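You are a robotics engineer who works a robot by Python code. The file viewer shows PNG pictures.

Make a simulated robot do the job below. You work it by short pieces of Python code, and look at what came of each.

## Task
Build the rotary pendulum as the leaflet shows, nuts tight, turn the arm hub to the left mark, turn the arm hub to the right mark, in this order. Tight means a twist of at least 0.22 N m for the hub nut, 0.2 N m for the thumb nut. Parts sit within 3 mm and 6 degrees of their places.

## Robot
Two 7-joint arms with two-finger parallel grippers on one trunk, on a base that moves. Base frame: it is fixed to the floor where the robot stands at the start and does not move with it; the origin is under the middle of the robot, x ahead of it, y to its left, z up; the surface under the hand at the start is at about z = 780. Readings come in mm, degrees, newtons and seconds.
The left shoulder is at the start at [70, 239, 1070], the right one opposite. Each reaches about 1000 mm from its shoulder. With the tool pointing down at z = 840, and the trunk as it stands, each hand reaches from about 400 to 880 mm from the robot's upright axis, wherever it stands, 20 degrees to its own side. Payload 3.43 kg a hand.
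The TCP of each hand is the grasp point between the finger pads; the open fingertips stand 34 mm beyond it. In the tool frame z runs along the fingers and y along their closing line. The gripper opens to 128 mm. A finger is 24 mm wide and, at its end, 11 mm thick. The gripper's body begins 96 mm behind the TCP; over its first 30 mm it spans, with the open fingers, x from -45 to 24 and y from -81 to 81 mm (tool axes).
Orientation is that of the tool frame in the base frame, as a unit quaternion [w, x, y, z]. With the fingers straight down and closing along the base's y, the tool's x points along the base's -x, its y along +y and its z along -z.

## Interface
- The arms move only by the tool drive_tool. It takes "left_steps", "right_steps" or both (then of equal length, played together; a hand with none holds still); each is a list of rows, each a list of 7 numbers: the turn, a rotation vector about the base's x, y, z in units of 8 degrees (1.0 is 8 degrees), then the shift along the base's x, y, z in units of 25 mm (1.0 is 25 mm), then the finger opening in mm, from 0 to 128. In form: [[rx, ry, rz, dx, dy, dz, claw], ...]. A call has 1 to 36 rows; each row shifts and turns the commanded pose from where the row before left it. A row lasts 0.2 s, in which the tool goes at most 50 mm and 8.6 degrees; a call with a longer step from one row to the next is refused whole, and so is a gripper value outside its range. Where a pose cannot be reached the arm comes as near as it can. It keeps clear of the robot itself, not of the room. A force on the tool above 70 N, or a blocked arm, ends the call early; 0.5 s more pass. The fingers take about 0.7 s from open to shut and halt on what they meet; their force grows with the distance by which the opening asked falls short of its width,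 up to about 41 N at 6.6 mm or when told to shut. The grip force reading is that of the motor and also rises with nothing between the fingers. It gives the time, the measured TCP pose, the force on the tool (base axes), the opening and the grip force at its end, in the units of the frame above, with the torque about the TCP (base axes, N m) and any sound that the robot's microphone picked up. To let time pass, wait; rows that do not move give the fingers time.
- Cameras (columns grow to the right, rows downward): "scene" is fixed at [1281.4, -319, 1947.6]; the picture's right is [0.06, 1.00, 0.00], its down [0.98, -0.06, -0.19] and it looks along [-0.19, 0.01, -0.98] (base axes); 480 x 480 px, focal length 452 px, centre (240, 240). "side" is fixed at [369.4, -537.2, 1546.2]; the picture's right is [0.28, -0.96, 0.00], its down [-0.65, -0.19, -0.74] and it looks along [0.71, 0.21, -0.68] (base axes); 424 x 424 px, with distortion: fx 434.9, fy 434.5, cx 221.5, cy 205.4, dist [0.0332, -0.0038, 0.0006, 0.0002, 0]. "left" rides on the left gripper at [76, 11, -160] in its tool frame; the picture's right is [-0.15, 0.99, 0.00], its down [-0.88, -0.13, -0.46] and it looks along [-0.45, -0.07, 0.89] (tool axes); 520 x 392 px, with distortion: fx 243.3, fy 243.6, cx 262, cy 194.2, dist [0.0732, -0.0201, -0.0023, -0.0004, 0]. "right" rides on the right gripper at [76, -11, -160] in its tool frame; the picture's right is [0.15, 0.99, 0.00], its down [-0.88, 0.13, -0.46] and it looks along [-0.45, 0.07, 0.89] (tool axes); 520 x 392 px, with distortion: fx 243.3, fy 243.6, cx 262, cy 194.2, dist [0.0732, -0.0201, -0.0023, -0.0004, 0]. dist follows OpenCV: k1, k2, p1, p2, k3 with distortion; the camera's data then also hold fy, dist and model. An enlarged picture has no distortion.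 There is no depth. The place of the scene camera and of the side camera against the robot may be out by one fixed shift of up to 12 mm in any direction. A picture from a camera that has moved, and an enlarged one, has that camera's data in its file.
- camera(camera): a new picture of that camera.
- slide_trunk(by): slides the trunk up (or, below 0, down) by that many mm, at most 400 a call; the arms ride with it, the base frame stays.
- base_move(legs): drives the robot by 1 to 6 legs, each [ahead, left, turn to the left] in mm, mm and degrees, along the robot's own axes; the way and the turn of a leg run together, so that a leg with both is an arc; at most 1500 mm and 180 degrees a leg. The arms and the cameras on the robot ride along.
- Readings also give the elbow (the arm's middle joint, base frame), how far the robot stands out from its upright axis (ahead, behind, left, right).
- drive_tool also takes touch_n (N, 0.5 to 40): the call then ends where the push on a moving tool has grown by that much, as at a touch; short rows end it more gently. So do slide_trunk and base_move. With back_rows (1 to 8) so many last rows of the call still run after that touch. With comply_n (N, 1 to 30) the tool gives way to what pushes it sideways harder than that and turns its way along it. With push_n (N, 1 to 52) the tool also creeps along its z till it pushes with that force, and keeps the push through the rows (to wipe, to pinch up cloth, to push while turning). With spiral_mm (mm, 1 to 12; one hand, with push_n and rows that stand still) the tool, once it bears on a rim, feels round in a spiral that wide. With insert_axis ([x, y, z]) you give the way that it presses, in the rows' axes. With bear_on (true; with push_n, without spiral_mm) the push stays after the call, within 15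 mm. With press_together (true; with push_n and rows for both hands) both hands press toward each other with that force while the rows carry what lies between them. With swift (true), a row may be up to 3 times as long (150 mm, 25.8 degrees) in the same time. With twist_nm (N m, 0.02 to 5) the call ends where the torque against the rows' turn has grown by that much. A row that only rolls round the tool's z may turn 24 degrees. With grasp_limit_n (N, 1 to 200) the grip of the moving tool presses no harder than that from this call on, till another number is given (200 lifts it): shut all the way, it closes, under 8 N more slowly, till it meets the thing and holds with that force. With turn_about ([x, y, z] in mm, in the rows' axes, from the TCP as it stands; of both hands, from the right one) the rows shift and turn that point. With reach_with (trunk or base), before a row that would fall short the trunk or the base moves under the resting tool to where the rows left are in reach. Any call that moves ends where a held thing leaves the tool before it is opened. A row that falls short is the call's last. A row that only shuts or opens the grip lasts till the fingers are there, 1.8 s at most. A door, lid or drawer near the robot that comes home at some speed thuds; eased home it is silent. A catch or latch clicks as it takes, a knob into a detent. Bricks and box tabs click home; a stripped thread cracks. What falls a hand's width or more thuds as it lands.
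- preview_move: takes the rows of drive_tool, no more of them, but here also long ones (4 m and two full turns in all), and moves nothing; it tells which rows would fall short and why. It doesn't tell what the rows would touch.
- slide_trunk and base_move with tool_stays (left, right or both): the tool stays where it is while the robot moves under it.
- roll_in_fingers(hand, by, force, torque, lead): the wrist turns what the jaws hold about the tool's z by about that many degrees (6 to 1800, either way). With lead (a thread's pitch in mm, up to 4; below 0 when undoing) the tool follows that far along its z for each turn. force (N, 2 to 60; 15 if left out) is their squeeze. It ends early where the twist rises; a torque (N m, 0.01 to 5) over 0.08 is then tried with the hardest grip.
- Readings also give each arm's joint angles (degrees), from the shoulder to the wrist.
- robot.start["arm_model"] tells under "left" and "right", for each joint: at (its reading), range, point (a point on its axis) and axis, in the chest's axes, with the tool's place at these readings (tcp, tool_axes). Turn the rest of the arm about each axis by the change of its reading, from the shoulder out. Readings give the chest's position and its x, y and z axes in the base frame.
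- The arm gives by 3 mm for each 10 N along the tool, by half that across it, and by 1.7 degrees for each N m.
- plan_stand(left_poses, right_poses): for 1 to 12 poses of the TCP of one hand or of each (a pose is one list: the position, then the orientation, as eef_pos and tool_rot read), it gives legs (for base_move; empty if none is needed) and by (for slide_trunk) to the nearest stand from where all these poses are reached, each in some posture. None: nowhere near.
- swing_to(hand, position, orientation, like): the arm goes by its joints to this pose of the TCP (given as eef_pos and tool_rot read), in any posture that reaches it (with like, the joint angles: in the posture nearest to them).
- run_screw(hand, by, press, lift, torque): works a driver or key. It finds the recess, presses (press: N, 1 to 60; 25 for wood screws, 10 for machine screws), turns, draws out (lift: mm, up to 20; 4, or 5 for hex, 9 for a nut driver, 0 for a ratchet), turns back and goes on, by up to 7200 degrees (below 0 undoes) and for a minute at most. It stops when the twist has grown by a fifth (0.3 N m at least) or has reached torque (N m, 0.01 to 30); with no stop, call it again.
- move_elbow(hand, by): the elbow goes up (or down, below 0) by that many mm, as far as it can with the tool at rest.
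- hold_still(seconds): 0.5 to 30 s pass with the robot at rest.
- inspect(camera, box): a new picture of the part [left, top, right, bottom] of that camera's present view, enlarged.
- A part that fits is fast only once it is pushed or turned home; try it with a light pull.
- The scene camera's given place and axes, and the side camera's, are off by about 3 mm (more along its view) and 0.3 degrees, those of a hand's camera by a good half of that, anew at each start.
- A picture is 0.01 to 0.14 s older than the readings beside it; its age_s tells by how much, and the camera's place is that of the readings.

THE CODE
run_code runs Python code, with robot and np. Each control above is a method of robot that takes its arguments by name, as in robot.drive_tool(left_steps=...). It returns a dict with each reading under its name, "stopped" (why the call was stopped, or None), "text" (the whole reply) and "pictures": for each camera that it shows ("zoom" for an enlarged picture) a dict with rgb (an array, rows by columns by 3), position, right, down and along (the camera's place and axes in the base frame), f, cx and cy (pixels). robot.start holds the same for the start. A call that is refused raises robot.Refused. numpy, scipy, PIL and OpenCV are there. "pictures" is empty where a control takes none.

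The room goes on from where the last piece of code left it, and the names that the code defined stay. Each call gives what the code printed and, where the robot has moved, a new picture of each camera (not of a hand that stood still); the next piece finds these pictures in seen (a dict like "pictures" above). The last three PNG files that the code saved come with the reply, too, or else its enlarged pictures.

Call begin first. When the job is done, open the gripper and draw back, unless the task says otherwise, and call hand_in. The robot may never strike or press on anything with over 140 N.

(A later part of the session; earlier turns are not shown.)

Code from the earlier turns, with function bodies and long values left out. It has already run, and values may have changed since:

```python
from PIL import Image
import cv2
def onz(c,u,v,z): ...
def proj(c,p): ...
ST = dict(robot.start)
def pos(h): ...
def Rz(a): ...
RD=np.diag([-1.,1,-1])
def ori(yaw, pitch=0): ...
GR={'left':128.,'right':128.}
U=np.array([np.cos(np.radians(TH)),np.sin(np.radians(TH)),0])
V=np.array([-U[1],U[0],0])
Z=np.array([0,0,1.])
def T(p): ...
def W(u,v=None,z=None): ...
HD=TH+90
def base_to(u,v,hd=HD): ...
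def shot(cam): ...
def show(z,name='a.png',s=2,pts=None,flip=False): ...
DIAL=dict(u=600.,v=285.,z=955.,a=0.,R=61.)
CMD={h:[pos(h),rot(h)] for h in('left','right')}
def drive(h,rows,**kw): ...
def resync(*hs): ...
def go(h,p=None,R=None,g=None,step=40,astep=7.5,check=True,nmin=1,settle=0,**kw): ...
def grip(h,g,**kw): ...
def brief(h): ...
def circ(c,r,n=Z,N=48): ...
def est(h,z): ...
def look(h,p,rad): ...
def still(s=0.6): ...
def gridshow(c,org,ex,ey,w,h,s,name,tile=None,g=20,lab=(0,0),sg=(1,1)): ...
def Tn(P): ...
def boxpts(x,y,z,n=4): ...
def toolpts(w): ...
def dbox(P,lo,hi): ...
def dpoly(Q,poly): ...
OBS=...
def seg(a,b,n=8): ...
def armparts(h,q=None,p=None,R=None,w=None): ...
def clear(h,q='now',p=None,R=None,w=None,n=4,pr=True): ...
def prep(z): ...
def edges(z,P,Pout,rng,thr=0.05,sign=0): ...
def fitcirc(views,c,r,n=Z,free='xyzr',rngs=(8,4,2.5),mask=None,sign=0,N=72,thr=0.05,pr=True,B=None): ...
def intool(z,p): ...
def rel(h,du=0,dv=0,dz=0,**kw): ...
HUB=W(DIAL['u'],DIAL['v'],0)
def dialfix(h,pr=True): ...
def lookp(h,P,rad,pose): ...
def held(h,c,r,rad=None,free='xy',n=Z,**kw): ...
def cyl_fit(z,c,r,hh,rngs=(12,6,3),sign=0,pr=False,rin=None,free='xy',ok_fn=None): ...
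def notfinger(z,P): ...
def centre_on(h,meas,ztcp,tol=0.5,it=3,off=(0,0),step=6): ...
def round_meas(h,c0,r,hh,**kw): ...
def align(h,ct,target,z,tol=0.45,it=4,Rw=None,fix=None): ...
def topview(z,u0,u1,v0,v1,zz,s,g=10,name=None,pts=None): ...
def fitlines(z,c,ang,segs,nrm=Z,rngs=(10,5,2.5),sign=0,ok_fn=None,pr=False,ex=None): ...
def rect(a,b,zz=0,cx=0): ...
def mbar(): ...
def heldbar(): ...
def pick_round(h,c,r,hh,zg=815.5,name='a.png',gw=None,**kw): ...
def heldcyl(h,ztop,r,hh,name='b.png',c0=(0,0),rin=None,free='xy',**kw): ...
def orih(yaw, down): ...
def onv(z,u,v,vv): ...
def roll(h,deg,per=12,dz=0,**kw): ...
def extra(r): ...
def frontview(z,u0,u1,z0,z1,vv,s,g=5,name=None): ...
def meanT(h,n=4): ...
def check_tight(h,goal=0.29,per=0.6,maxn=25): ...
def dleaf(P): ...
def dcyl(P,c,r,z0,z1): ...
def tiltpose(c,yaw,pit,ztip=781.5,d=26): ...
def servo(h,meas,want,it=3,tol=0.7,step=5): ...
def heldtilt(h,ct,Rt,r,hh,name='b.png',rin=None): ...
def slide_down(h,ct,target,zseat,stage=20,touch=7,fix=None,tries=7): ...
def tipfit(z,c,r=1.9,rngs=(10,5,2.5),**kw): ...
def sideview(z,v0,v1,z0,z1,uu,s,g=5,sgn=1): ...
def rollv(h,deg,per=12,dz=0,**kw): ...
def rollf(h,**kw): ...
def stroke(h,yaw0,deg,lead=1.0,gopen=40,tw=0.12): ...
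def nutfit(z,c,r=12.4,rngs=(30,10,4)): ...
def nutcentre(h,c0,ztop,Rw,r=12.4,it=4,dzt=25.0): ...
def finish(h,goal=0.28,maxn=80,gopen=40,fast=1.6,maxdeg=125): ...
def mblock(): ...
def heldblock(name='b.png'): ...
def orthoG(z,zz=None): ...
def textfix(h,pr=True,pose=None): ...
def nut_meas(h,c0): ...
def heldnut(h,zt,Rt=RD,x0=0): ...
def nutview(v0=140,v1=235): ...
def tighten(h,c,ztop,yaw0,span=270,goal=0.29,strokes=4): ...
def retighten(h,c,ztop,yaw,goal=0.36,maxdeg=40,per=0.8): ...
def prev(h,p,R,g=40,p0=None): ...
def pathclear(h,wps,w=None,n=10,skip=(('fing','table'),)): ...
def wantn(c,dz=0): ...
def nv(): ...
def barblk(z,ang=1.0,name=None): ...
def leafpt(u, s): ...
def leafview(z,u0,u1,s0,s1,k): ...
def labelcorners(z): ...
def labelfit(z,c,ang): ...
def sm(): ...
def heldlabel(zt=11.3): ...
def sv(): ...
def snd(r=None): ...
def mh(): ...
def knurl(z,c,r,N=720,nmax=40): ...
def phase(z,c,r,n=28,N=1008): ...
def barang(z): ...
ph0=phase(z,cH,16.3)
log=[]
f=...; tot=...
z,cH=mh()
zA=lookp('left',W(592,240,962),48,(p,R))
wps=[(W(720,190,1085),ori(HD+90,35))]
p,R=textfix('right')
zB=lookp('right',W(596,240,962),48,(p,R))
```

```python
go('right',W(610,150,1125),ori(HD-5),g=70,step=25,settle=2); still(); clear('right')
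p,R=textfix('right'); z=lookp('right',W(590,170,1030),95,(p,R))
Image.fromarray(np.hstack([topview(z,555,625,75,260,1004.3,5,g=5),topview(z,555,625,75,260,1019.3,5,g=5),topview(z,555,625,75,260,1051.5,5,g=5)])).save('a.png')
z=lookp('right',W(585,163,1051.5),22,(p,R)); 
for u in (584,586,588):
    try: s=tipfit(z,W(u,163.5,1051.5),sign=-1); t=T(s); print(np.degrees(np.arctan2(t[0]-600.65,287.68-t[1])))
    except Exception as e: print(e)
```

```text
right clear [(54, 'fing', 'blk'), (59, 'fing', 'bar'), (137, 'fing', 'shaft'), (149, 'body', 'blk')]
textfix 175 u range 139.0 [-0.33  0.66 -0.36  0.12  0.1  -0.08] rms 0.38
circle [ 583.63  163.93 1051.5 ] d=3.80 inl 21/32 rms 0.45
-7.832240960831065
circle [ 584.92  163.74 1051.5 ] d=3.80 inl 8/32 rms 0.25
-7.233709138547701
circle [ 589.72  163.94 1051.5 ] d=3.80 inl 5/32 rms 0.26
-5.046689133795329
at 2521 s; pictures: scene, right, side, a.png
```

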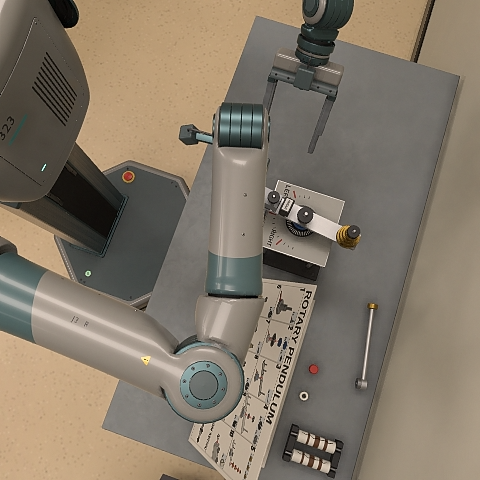

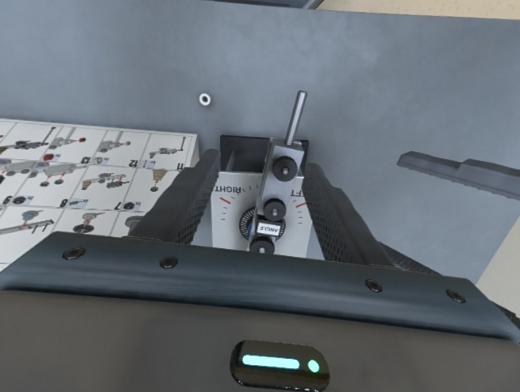

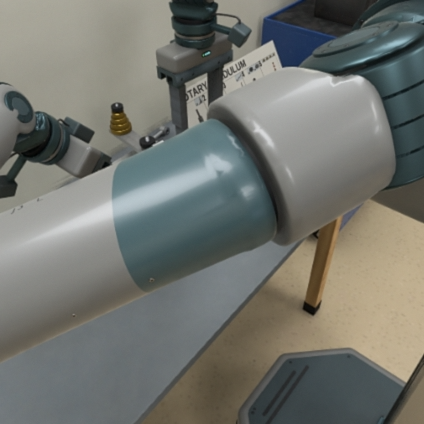

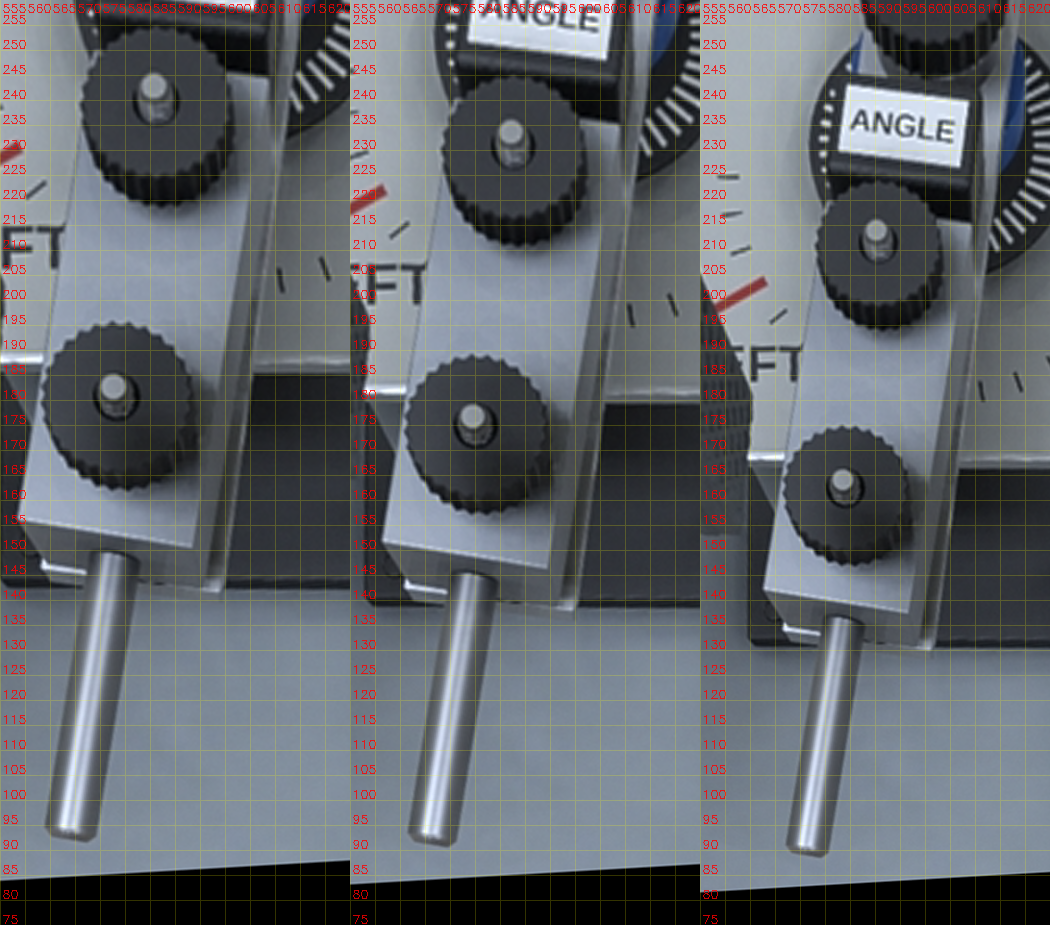

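```python
Hc=np.array([HUB[0],HUB[1],0.])
def barpt(ang,r,z,off=0): 
    f=Rz(ang)@(-V); return Hc+r*f+off*np.cross(Z,f)+[0,0,z]
def swing(h,deg,per=1.5,**kw):
    p,R=CMD[h]; n=int(np.ceil(abs(deg)/per)); rows=[]; q=p.copy(); c=np.array([HUB[0],HUB[1],p[2]])
    for i in range(n):
        q2=c+Rz(deg*(i+1)/n)@(p-c); rows.append([0,0,deg/n/8,*map(float,(q2-q)/25),float(GR[h])]); q=q2
    for i in range(0,n,36):
        r=drive(h,rows[i:i+36],**kw)
        if r['stopped']: break
    return r
def hubT(h,n=2):
    t,f,o=meanT(h,n); r=T(pos(h))-T(HUB); return t[2]+(r[0]*f[1]-r[1]*f[0])/1000,f
ang=-7.8; Rb=ori(HD+ang-1.5)
go('right',barpt(ang,101,1100,-0.3),Rb,g=42,step=15,settle=2); still()
p,R=align('right',np.array([0,0,25.]),barpt(ang,101,0,-0.3),1075,tol=0.6,it=2,Rw=Rb,fix=textfix)
p,R=align('right',np.array([0,0,25.]),barpt(ang,101,0,-0.3),1050,tol=0.6,it=2,Rw=Rb,fix=textfix)
grip('right',36)
PLA=(zA['p'],zA['R'])
def ptr(pose=None,a0=0):
    """pointer angle from the left camera: outermost red point on the plane of the pointer's top"""
    z=lookp('left',barpt(a0,50,960),40,pose or PLA); return z
for i in range(7):
    swing('right',2.0,per=1); tq,f=hubT('right'); print(i,'hub torque %.2f'%tq,f.round(1))
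still(); zA2=ptr()
p,R=textfix('right'); z=lookp('right',W(605,185,1030),60,(p,R))
Image.fromarray(np.hstack([topview(zA2,575,635,205,265,960.5,8,g=5),topview(z,585,645,150,210,1051.5,8,g=5)])).save('a.png')
```

```text
err [1.54 0.42] z 1098.9
  err [-0.08 -0.19] z 1074.6
  err [-0.08 -0.19] z 1074.6
  err [-0.2  -0.13] z 1049.2
0 hub torque -0.06 [-0.5  0.8 -0.1]
1 hub torque -0.23 [-2.2 -0.6 -0. ]
2 hub torque -0.25 [-2.3  0.8  0. ]
3 hub torque -0.22 [-1.8  0.2 -0.4]
4 hub torque -0.40 [-3.5 -1.  -0.6]
5 hub torque -0.48 [-4.4 -0.8  1.8]
6 hub torque -0.42 [-3.9 -0.2 -0.9]
textfix 9 u range 4.0 [-0.9  -1.26 -0.44 -0.02  0.02 -0.01] rms 0.57
at 2542 s; pictures: scene, right, side, a.png
```

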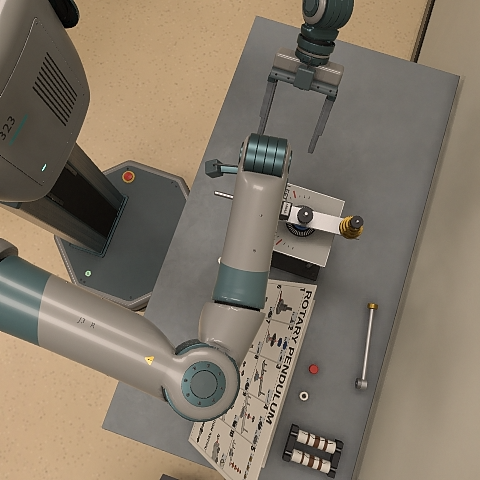

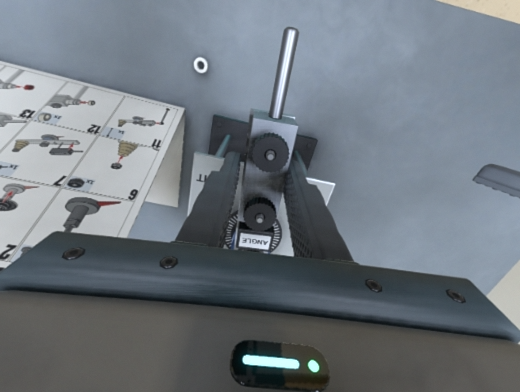

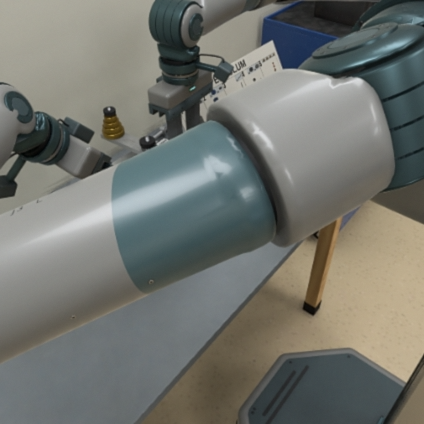

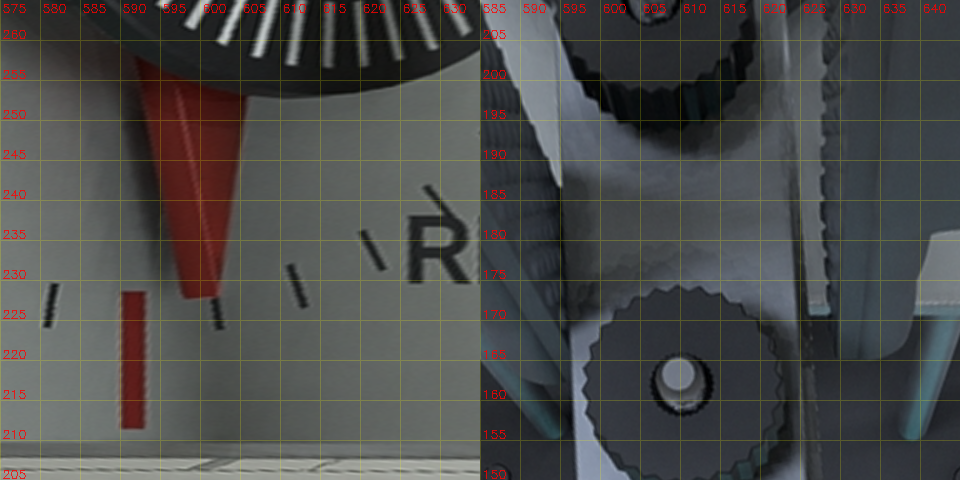

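```python
grip('right',46); still(); resync('right'); rel('right',dz=55,step=10)
go('right',W(600.65,287.7,1105),ori(HD+90),g=52,step=15); go('right',W(600.65,287.7,1090),ori(HD+182),step=10,settle=2); still(); clear('right')
st={'c':W(600.65,287.7,1027)}
z,cH=centre_on('right',mh,1070,it=1,tol=0.8); print('phase',phase(z,cH,16.3))
z,cH=centre_on('right',mh,1052,tol=0.5,it=3,step=4); print('phase',phase(z,cH,16.3))
Image.fromarray(z['rgb']).save('a.png')
```

```text
right clear [(40, 'fing', 'shaft'), (45, 'fing', 'bar'), (49, 'fing', 'blk'), (73, 'fing', 'wts')]
  part in tool [ 0.39 -1.84 61.85] T [ 600.5  288.3 1027. ] tcp z 1088.9
  part in tool [-0.13  0.26 44.59] T [ 600.2  287.8 1027. ] tcp z 1071.6
phase (np.float64(4.6876705535220085), np.float64(22.331112034837158))
  part in tool [-0.13  0.3  44.59] T [ 600.2  287.8 1027. ] tcp z 1071.6
  part in tool [-0.66  1.17 24.49] T [ 600.5  287.9 1027. ] tcp z 1051.5
  part in tool [ 0.32  0.35 24.16] T [ 600.7  287.8 1027. ] tcp z 1051.2
phase (np.float64(3.9890453830585564), np.float64(17.25889190584896))
at 2557 s; pictures: scene, right, side, a.png
```

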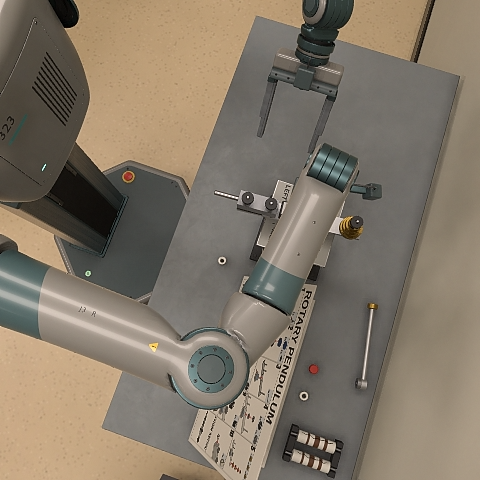

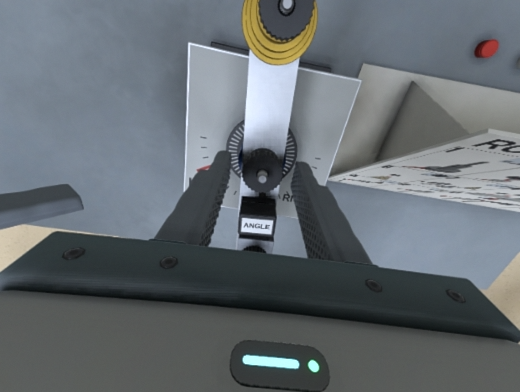

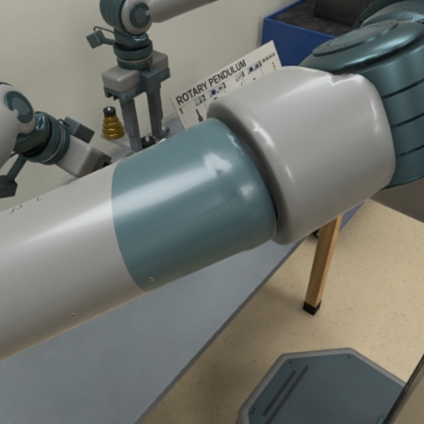

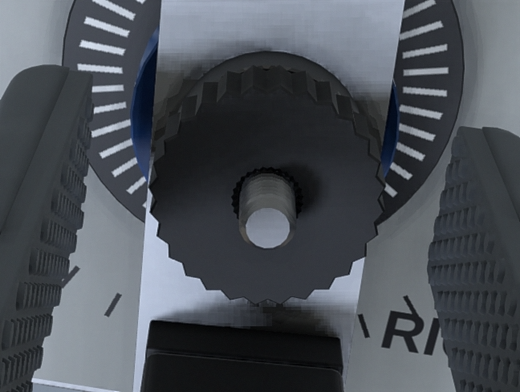

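```python
def hubtight(goal=0.33,maxdeg=12,per=0.6):
    grip('right',0); still(0.5); log=[]; tot=0; hi=0
    while tot<maxdeg:
        t,f,o=meanT('right',2); log.append('%.1f:%.2f'%(tot,t[2]))
        hi=hi+1 if t[2]>=goal else 0
        if hi>=2: break
        tot+=per; p,R=CMD['right']; drive('right',[[0,0,-per/8,0,0,0,0]]); CMD['right']=[p,Rz(-per)@R]
    print(' '.join(log),f.round(1))
hubtight(); grip('right',52); still(); resync('right')
go('right',None,ori(HD+182),settle=2); still(); z,cH=mh(); print('phase',phase(z,cH,16.3))
zA2=ptr(); rel('right',dz=90,step=10)
go('right',W(610,150,1130),ori(HD+2),g=70,step=25,settle=2); still()
p,R=textfix('right'); z=lookp('right',W(605,150,1030),75,(p,R))
Image.fromarray(np.hstack([topview(zA2,575,635,205,295,960.5,8,g=5),topview(z,585,645,80,170,1019.3,8,g=5)])).save('a.png')
s=tipfit(lookp('right',W(609,163,1051.5),22,(p,R)),W(609.3,163,1051.5),sign=-1); t=T(s); print('bar',np.degrees(np.arctan2(t[0]-600.65,287.68-t[1])))
```

```text
off command [-0.139 -0.087 -0.36 ] [-0.086 -0.068  1.276]
0.0:0.01 0.6:0.10 1.2:0.13 1.8:0.15 2.4:0.15 3.0:0.12 3.6:0.22 4.2:0.41 4.8:0.42 [2.  3.2 3.8]
phase (np.float64(-0.09547765970200273), np.float64(15.14498790810776))
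textfix 190 u range 136.0 [-0.46  0.26  0.69  0.06 -0.02 -0.03] rms 0.37
circle [ 610.35  163.93 1051.5 ] d=3.80 inl 6/32 rms 0.49
bar 4.484164709812634
at 2583 s; pictures: scene, right, side, a.png
```

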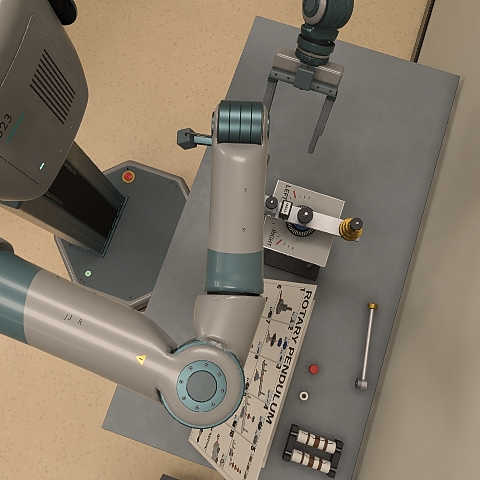

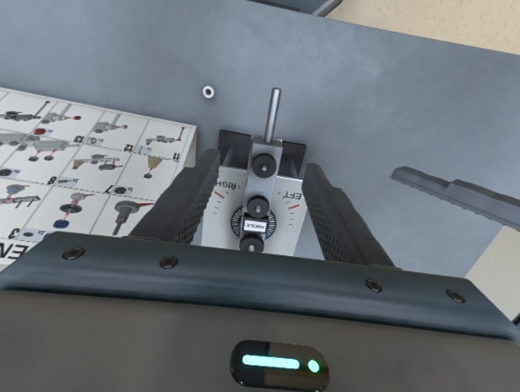

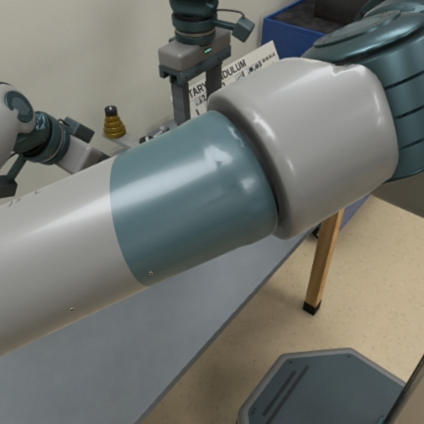

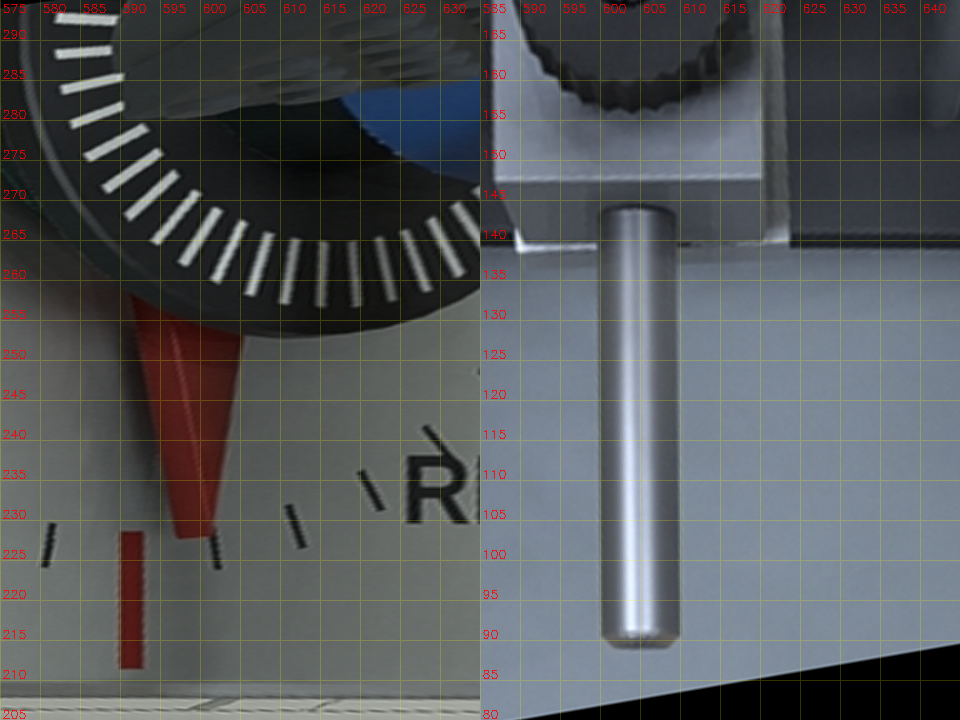

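```python
OBS['blk']=lambda P:np.minimum(dbox(P,(583,140,994),(627,260,1056)),dbox(P,(598,86,1012),(612,145,1026)))
go('right',W(720,160,1140),ori(HD+20),g=40,step=25)
go('left',W(420,250,1090),ori(HD-90,65),step=25)
base_to(680,-500); resync(); brief('right'); brief('left'); clear('left'); clear('right')
R20=ori(HD+20)
wps=[(W(725,110,1000),R20),(W(717,133,870),R20)]
if pathclear('right',wps,40)>15:
    for p,R in wps: go('right',p,R,g=40,step=30); clear('right')
    go('right',settle=2); still()
z=look('right',W(717,133,788),24); show(z,'a.png'); zq1=z
```

```text
base [ 674.963 -507.337    0.   ] 67.3 None
right t=2588 T [ 739.3  -58.1 1140.4] cmd [ 739.3  -58.1 1140.4] z [ 0.001  0.002 -1.   ] yaw 19.5 F [-1.4 -0.3  0.6] Tq [0.   0.02 0.01] w 40.4 gf 0.1 j [89.4, 25.9, -86.6, 126.0, 91.0, -92.9, 80.0]
left t=2588 T [ 439.2   32.7 1089.2] cmd [ 439.2   32.7 1089.2] z [ 0.906  0.001 -0.424] yaw -90.0 F [ 0.4 -0.6 -1.5] Tq [-0.   -0.02 -0.02] w 99.9 gf 0.0 j [49.0, 65.2, -62.0, 102.4, 135.7, -55.9, -80.3]
left clear [(137, 'fing', 'blk'), (153, 'fing', 'bar'), (172, 'fing', 'stand'), (226, 'body', 'blk')]
right clear [(197, 'fing', 'blk'), (245, 'fing', 'bar'), (248, 'body', 'blk'), (254, 'box', 'blk')]
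path [(45, 'body', 'blk', 1.0), (13, 'body', 'blk', 1.0)]
at 2588 s; pictures: scene, right, left, side, a.png
```

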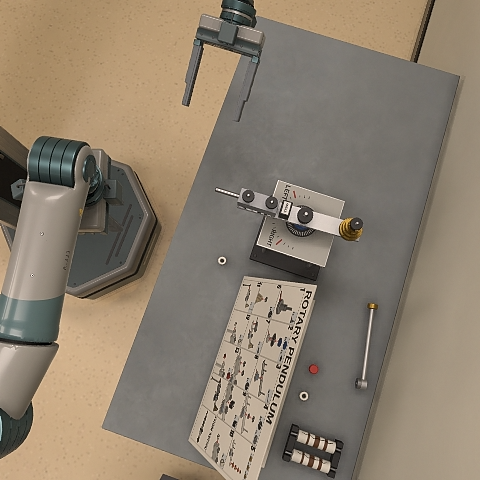

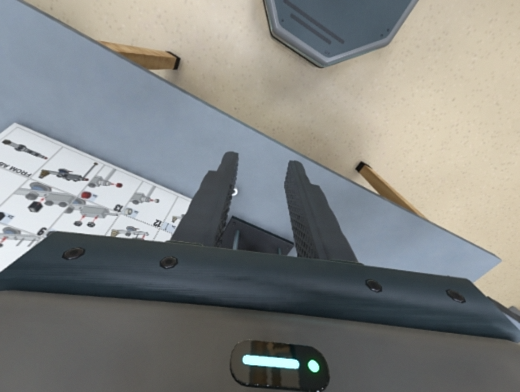

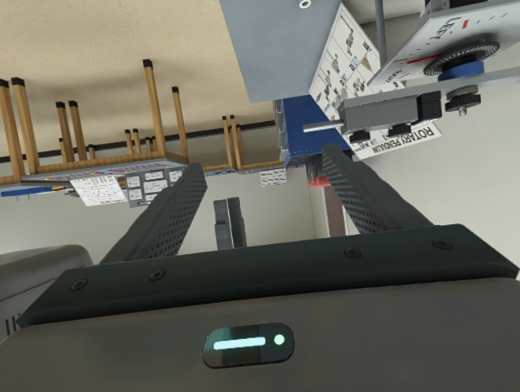

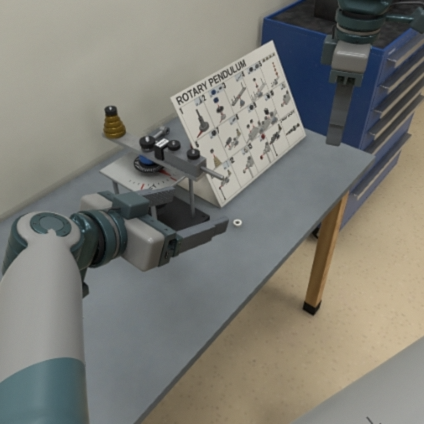

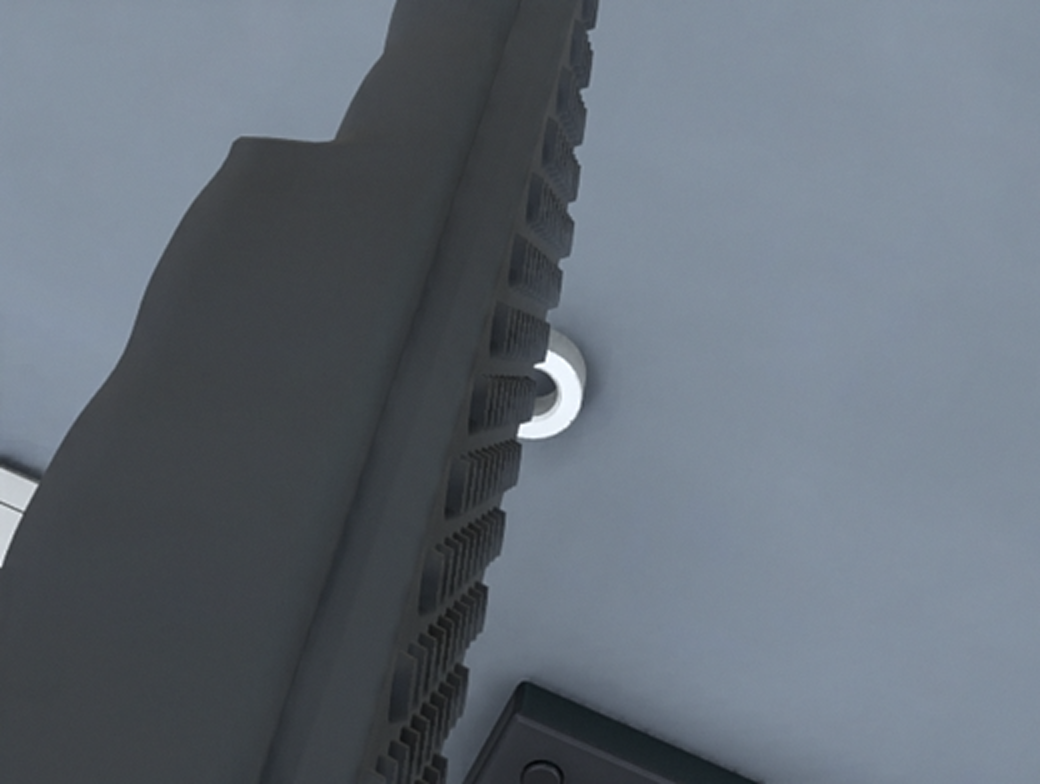

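```python
for y in (35,45,55,65):
    print(y,end=' '); pathclear('right',[(W(730,110,1000),ori(HD+y)),(W(722,128,880),ori(HD+y)),(W(717,133,815),ori(HD+y))],40)
R55=ori(HD+55)
wps=[(W(730,110,1000),R55),(W(720,130,865),R55)]
if pathclear('right',wps,40)>15:
    for p,R in wps: go('right',p,R,g=40,step=30); clear('right')
    go('right',settle=2); still()
    z=look('right',W(717,133,788),24); show(z,'a.png'); zq1=z
```

```text
35 path [(65, 'body', 'blk', 1.0), (28, 'body', 'blk', 1.0), (25, 'wrist', 'blk', 1.0)]
45 path [(70, 'box', 'blk', 1.0), (34, 'body', 'blk', 1.0), (25, 'wrist', 'blk', 1.0)]
55 path [(70, 'box', 'blk', 1.0), (43, 'box', 'stand', 1.0), (25, 'wrist', 'blk', 1.0)]
65 path [(73, 'box', 'blk', 1.0), (45, 'box', 'stand', 1.0), (25, 'wrist', 'blk', 1.0)]
path [(70, 'box', 'blk', 1.0), (35, 'box', 'stand', 1.0)]
right clear [(73, 'box', 'blk'), (82, 'body', 'blk'), (89, 'fing', 'blk'), (92, 'fing', 'stand')]
right clear [(34, 'box', 'stand'), (42, 'body', 'blk'), (43, 'box', 'blk'), (49, 'box', 'bar')]
at 2594 s; pictures: scene, right, side, a.png
```

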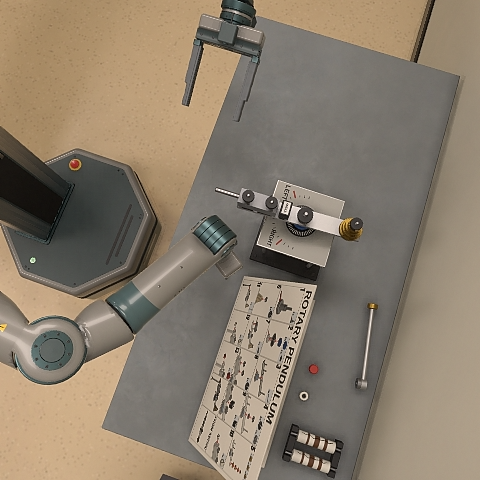

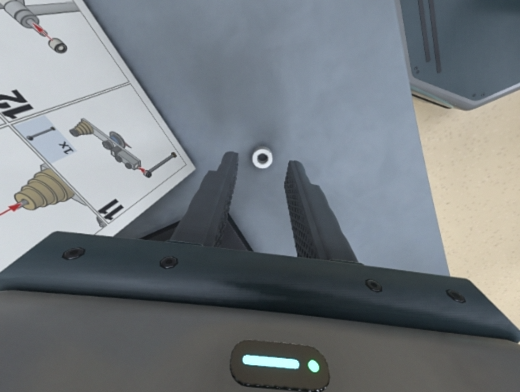

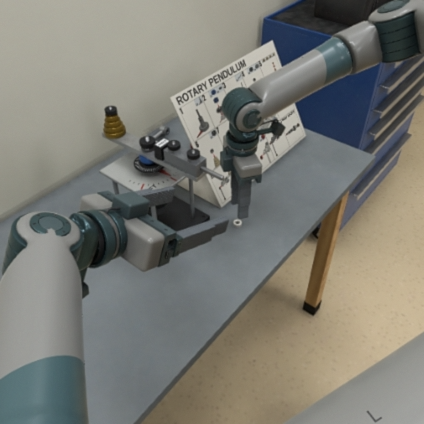

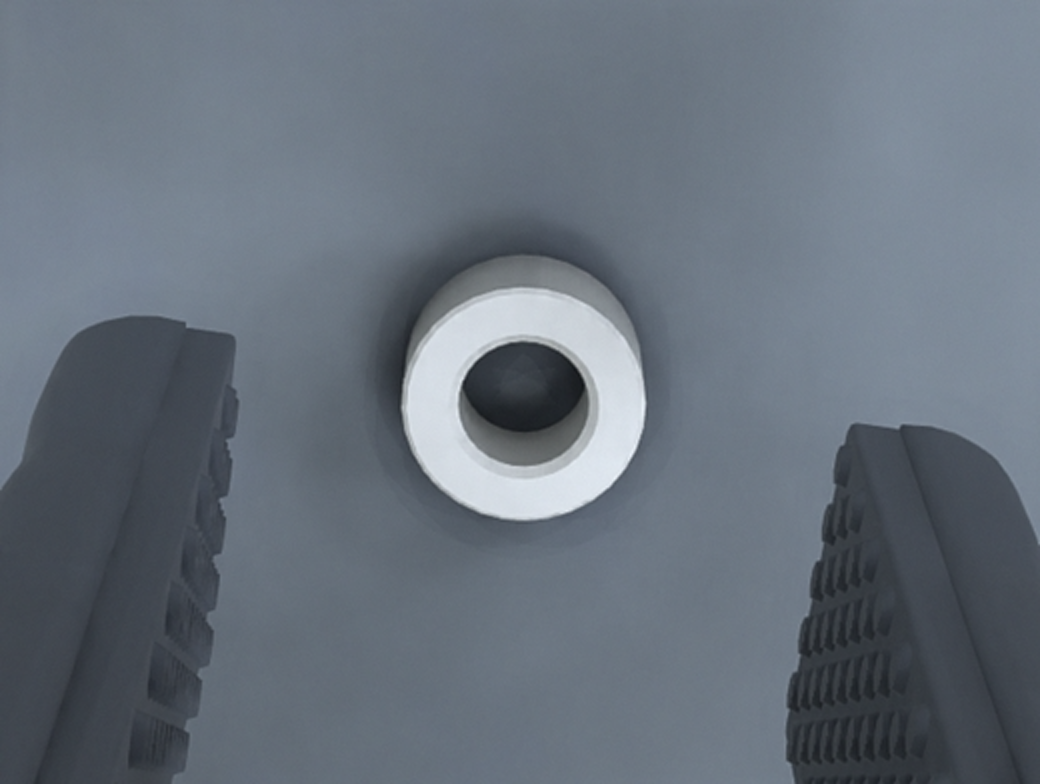

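```python
z=zq1; best=[]
for hh in (8,9,10,11):
    c0=onz(z,525/2,403/2,780+hh)
    c,r=fitcirc([z],c0,10,free='xyr',rngs=(8,4,2.5),sign=-1,pr=False)
    d=c-z['position']; d[2]=0; d/=np.linalg.norm(d)
    cb=c-[0,0,hh]; P=circ(cb,r,N=72); E,nn,ok,g=edges(z,P,None,6,0.03,-1); k=ok&(((P-cb)@d)<-0.7*r)
    print(hh,T(c).round(2),'d %.2f'%(2*r),'bottom resid px %.2f'%np.median(((E-proj(z,P))*nn).sum(1)[k]))
for rin in (5.2,5.9):
    c0=onz(z,525/2,403/2,789); c,r=fitcirc([z],c0-[0,0,0.7*(rin<5.5)],rin,free='xyr',rngs=(2.5,2))
```

```text
8 [716.99 133.54 788.  ] d 19.97 bottom resid px 1.75
9 [717.3  133.39 789.  ] d 19.88 bottom resid px 0.12
10 [717.6  133.23 790.  ] d 19.79 bottom resid px -1.50
11 [717.91 133.07 791.  ] d 19.71 bottom resid px -3.00
circle [717.19 133.45 788.3 ] d=10.63 inl 72/72 rms 0.15
circle [717.16 133.46 789.  ] d=12.29 inl 50/72 rms 0.14
at 2594 s; pictures: none, as the robot has not moved
```

```python
def sp_meas(h,c0):
    st={'c':np.array(c0,float)}
    def m():
        z=look(h,st['c'],22); st['c'],_=fitcirc([z],st['c'],9.95,free='xy',rngs=(25,10,4,2.5),sign=-1,pr=False,mask=lambda zz,Q:notfinger(zz,Q+st['c'])); return z,st['c']
    return m
def heldsp(h,zt=26.5,name='b.png'):
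    z=lookp(h,RD@np.array([0,0,zt]),22,(np.zeros(3),RD)); c0=RD@np.array([0,0,zt])
    c,r=fitcirc([z],c0-[0,0,0.7],5.3,free='xyr',rngs=(12,6,2.5),pr=False,B=np.eye(3),sign=1)
    c2,r2=fitcirc([z],c+[0,0,0.7],9.95,free='xyr',rngs=(4,2.5),pr=False,B=np.eye(3),sign=-1,mask=lambda zz,Q:notfinger(zz,Q+c))
    show(z,name,pts=[circ(c,r),circ(c2,r2)]); print('hole',(RD.T@c).round(2),'d %.2f'%(2*r),'outer',(RD.T@c2).round(2),'d %.2f'%(2*r2)); return RD.T@c2
m=sp_meas('right',W(717.3,133.4,789))
z,c=centre_on('right',m,828,it=1,tol=1.0)
z,c=centre_on('right',m,815.8,tol=0.5,step=4); clear('right')
show(z,'a.png',pts=[circ(c,9.95)])
zg=z['p'][2]
grip('right',0); still(0.5); brief('right'); rel('right',dz=15,du=3,step=5)
csp=heldsp('right',zg-789)
```

```text
part in tool [-3.51  0.7  73.41] T [717.3 133.4 789. ] tcp z 862.4
  part in tool [-0.24  0.22 40.86] T [716.9 132.3 789. ] tcp z 829.9
  part in tool [-0.24  0.24 40.86] T [716.9 132.3 789. ] tcp z 829.9
  part in tool [ 1.24 -0.46 27.57] T [716.3 133.1 789. ] tcp z 816.6
  part in tool [-0.3  -0.33 27.16] T [717.3 132.1 789. ] tcp z 816.2
right clear [(21, 'fing', 'table'), (33, 'box', 'stand'), (35, 'fing', 'leaf'), (35, 'wrist', 'blk')]
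right t=2601 T [718.  132.3 817. ] cmd [717.8 132.  816.3] z [ 0.     0.002 -1.   ] yaw 55.1 F [ 0.7 -0.5  0.2] Tq [ 0.04 -0.01  0.02] w 18.3 gf 41.1 j [65.1, 11.4, -98.1, 66.9, 71.3, -68.9, 5.1]
hole [-0.36 -0.01 27.86] d 10.21 outer [-0.56  0.07 27.16] d 19.92
at 2602 s; pictures: scene, right, side, a.png, b.png
```

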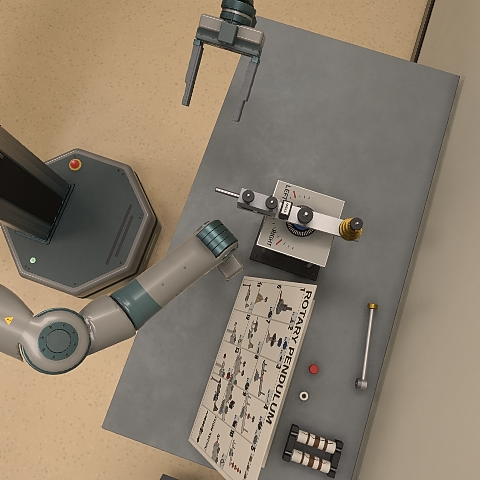

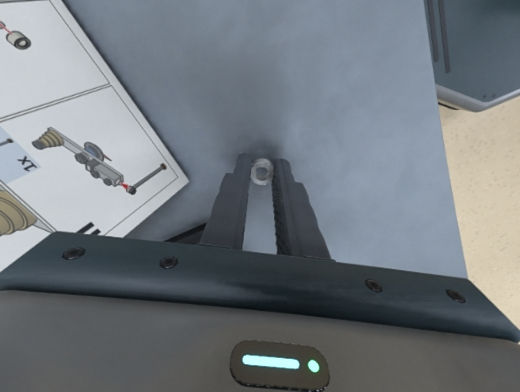

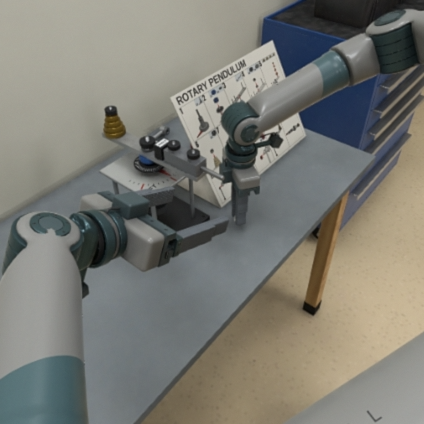

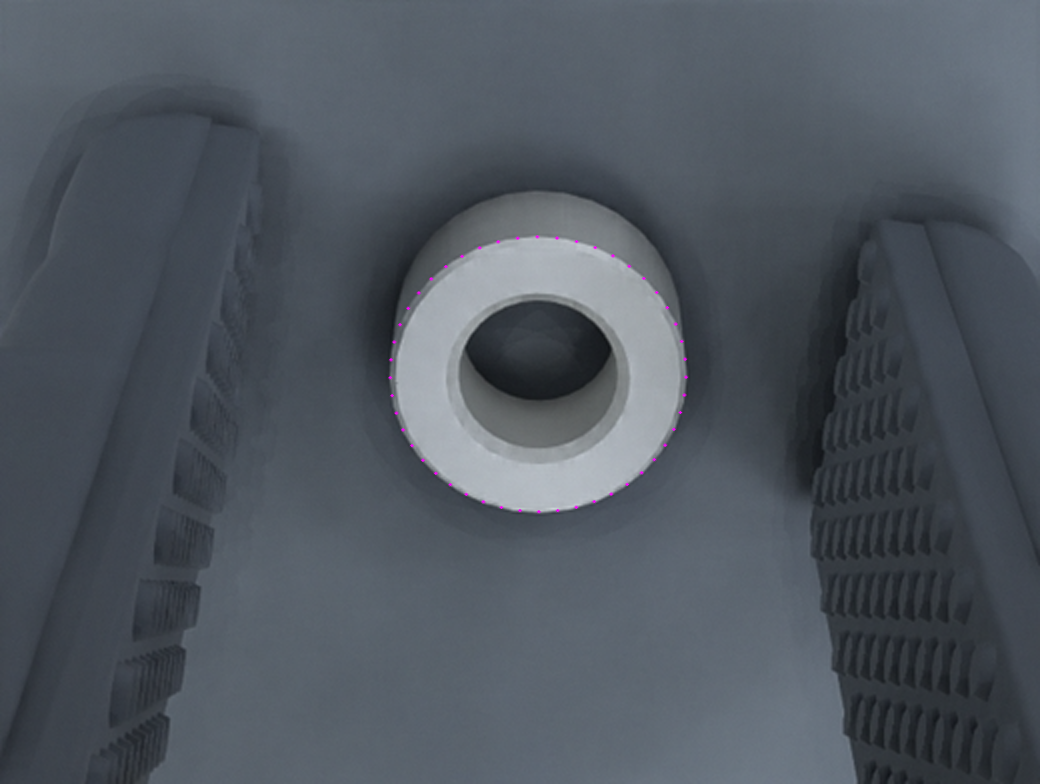

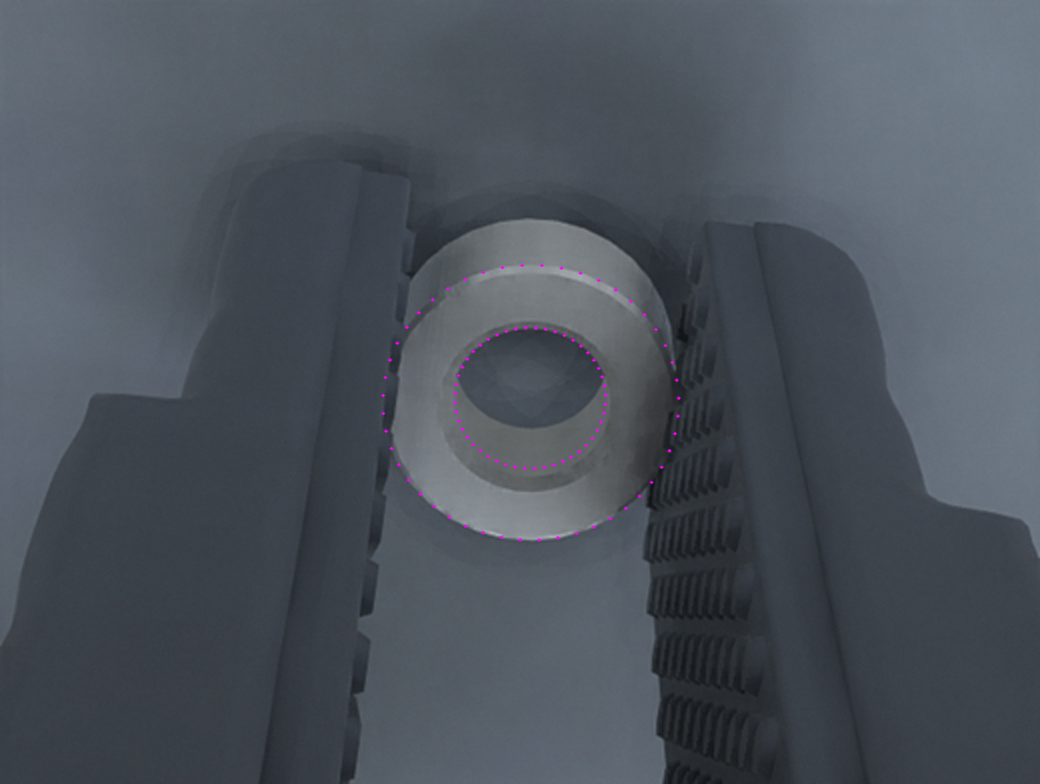

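```python
go('left',W(430,100,1092),ori(HD-90,65),step=25,settle=2)
RH=orih(HD+0.4,0)
wps=[(W(740,100,900),R55),(W(770,50,1000),ori(HD+120)),(W(760,40,1000),orih(HD+0.4,75)),(W(720,20,1010),orih(HD+0.4,35)),(W(680,10,1019),RH),(W(605,20,1019.5),RH)]
if pathclear('right',wps,20)>15:
    for p,R in wps: go('right',p,R,step=30); clear('right'); print(ST['right_joint angles'])
    go('right',settle=2); still(); brief('right')
```

```text
path [(30, 'wrist', 'blk', 0.0), (71, 'box', 'blk', 0.0), (86, 'body', 'blk', 0.2), (93, 'fing', 'blk', 1.0), (73, 'fing', 'blk', 1.0), (51, 'fing', 'blk', 1.0)]
right clear [(73, 'box', 'blk'), (75, 'body', 'blk'), (79, 'box', 'bar'), (84, 'box', 'stand')]
[71.6, 19.7, -97.9, 86.5, 72.8, -75.0, 14.6]
right clear [(90, 'body', 'blk'), (115, 'body', 'bar'), (135, 'box', 'blk'), (141, 'fing', 'blk')]
[82.9, 27.1, -100.8, 105.2, 80.1, -78.2, -40.9]
right clear [(97, 'body', 'blk'), (135, 'fing', 'blk'), (136, 'body', 'bar'), (147, 'fing', 'bar')]
[86.9, 25.9, -110.5, 116.7, 61.4, -73.1, -82.6]
right clear [(101, 'fing', 'blk'), (129, 'fing', 'bar'), (131, 'body', 'blk'), (177, 'fing', 'stand')]
[78.3, 14.5, -122.6, 129.2, 11.9, -103.6, -55.1]
right clear [(81, 'fing', 'blk'), (124, 'fing', 'bar'), (158, 'body', 'blk'), (181, 'box', 'blk')]
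[48.8, 14.5, -112.2, 114.9, -47.5, -111.2, -82.0]
right clear [(53, 'fing', 'blk'), (107, 'fing', 'bar'), (148, 'body', 'blk'), (165, 'box', 'blk')]
[37.7, 7.4, -97.4, 105.9, -54.1, -100.0, -92.2]
right t=2616 T [ 603.7   18.  1018.1] cmd [ 604.5   19.1 1018.8] z [-0.007  1.    -0.001] yaw -179.6 F [ 0.2  1.1 -0.5] Tq [-0.01  0.01 -0.02] w 18.3 gf 41.0 j [37.8, 7.4, -97.5, 105.9, -54.0, -99.9, -92.2]
at 2616 s; pictures: scene, right, left, side
```

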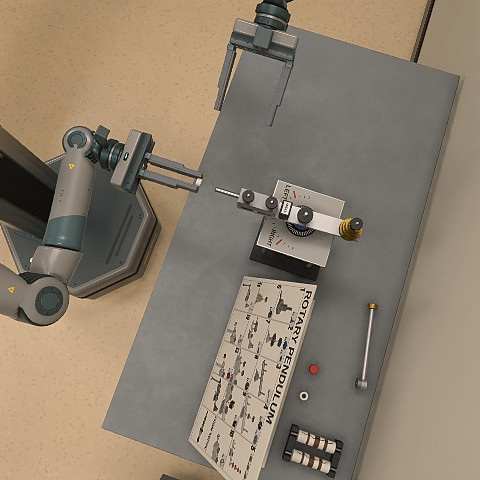

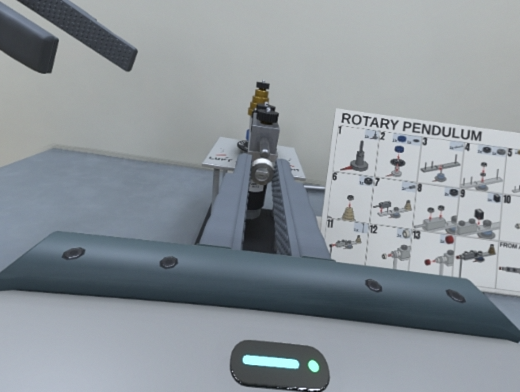

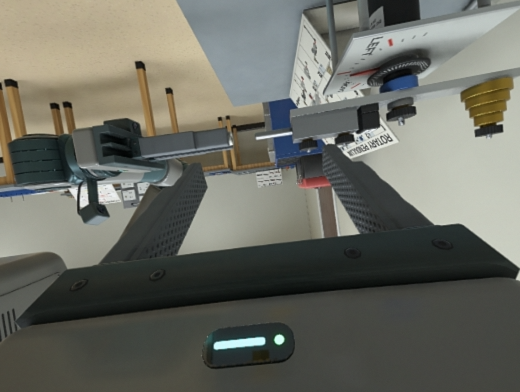

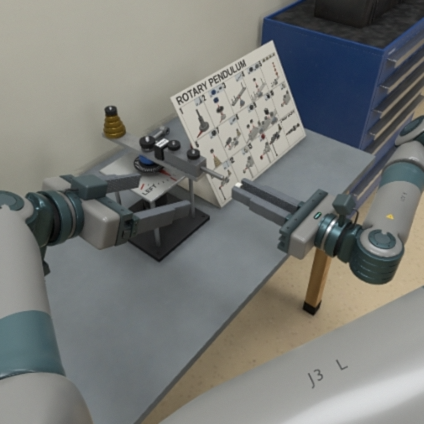

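```python
go('right',W(605,46,1019.3),RH,step=8,settle=2,touch_n=5); still(); brief('right')
PL=est('left',shot('left'))
def axv(v0=55,v1=155,k=10,z0=1000,z1=1040): return sideview(lookp('left',W(605,(v0+v1)/2,(z0+z1)/2),(v1-v0)*0.4,PL),v0,v1,z0,z1,605,k)
def axtop(h='right',k=10,v0=60,v1=160):
    z=look(h,W(605,105,1019.3),34); return z,topview(z,580,630,v0,v1,1019.3,k,g=5)
Image.fromarray(axv()).save('a.png')
z,im=axtop(k=8); Image.fromarray(im).save('b.png'); show(z,'c.png')
```

```text
right t=2618 T [ 604.9   46.5 1020.3] cmd [ 604.9   46.  1019.6] z [-0.007  1.    -0.002] yaw -179.6 F [-0.2 -0.9 -0.7] Tq [ 0.01 -0.04  0.01] w 18.3 gf 40.9 j [39.3, 7.7, -95.6, 103.6, -52.0, -96.9, -91.0]
at 2618 s; pictures: scene, right, side, a.png, b.png, c.png
```

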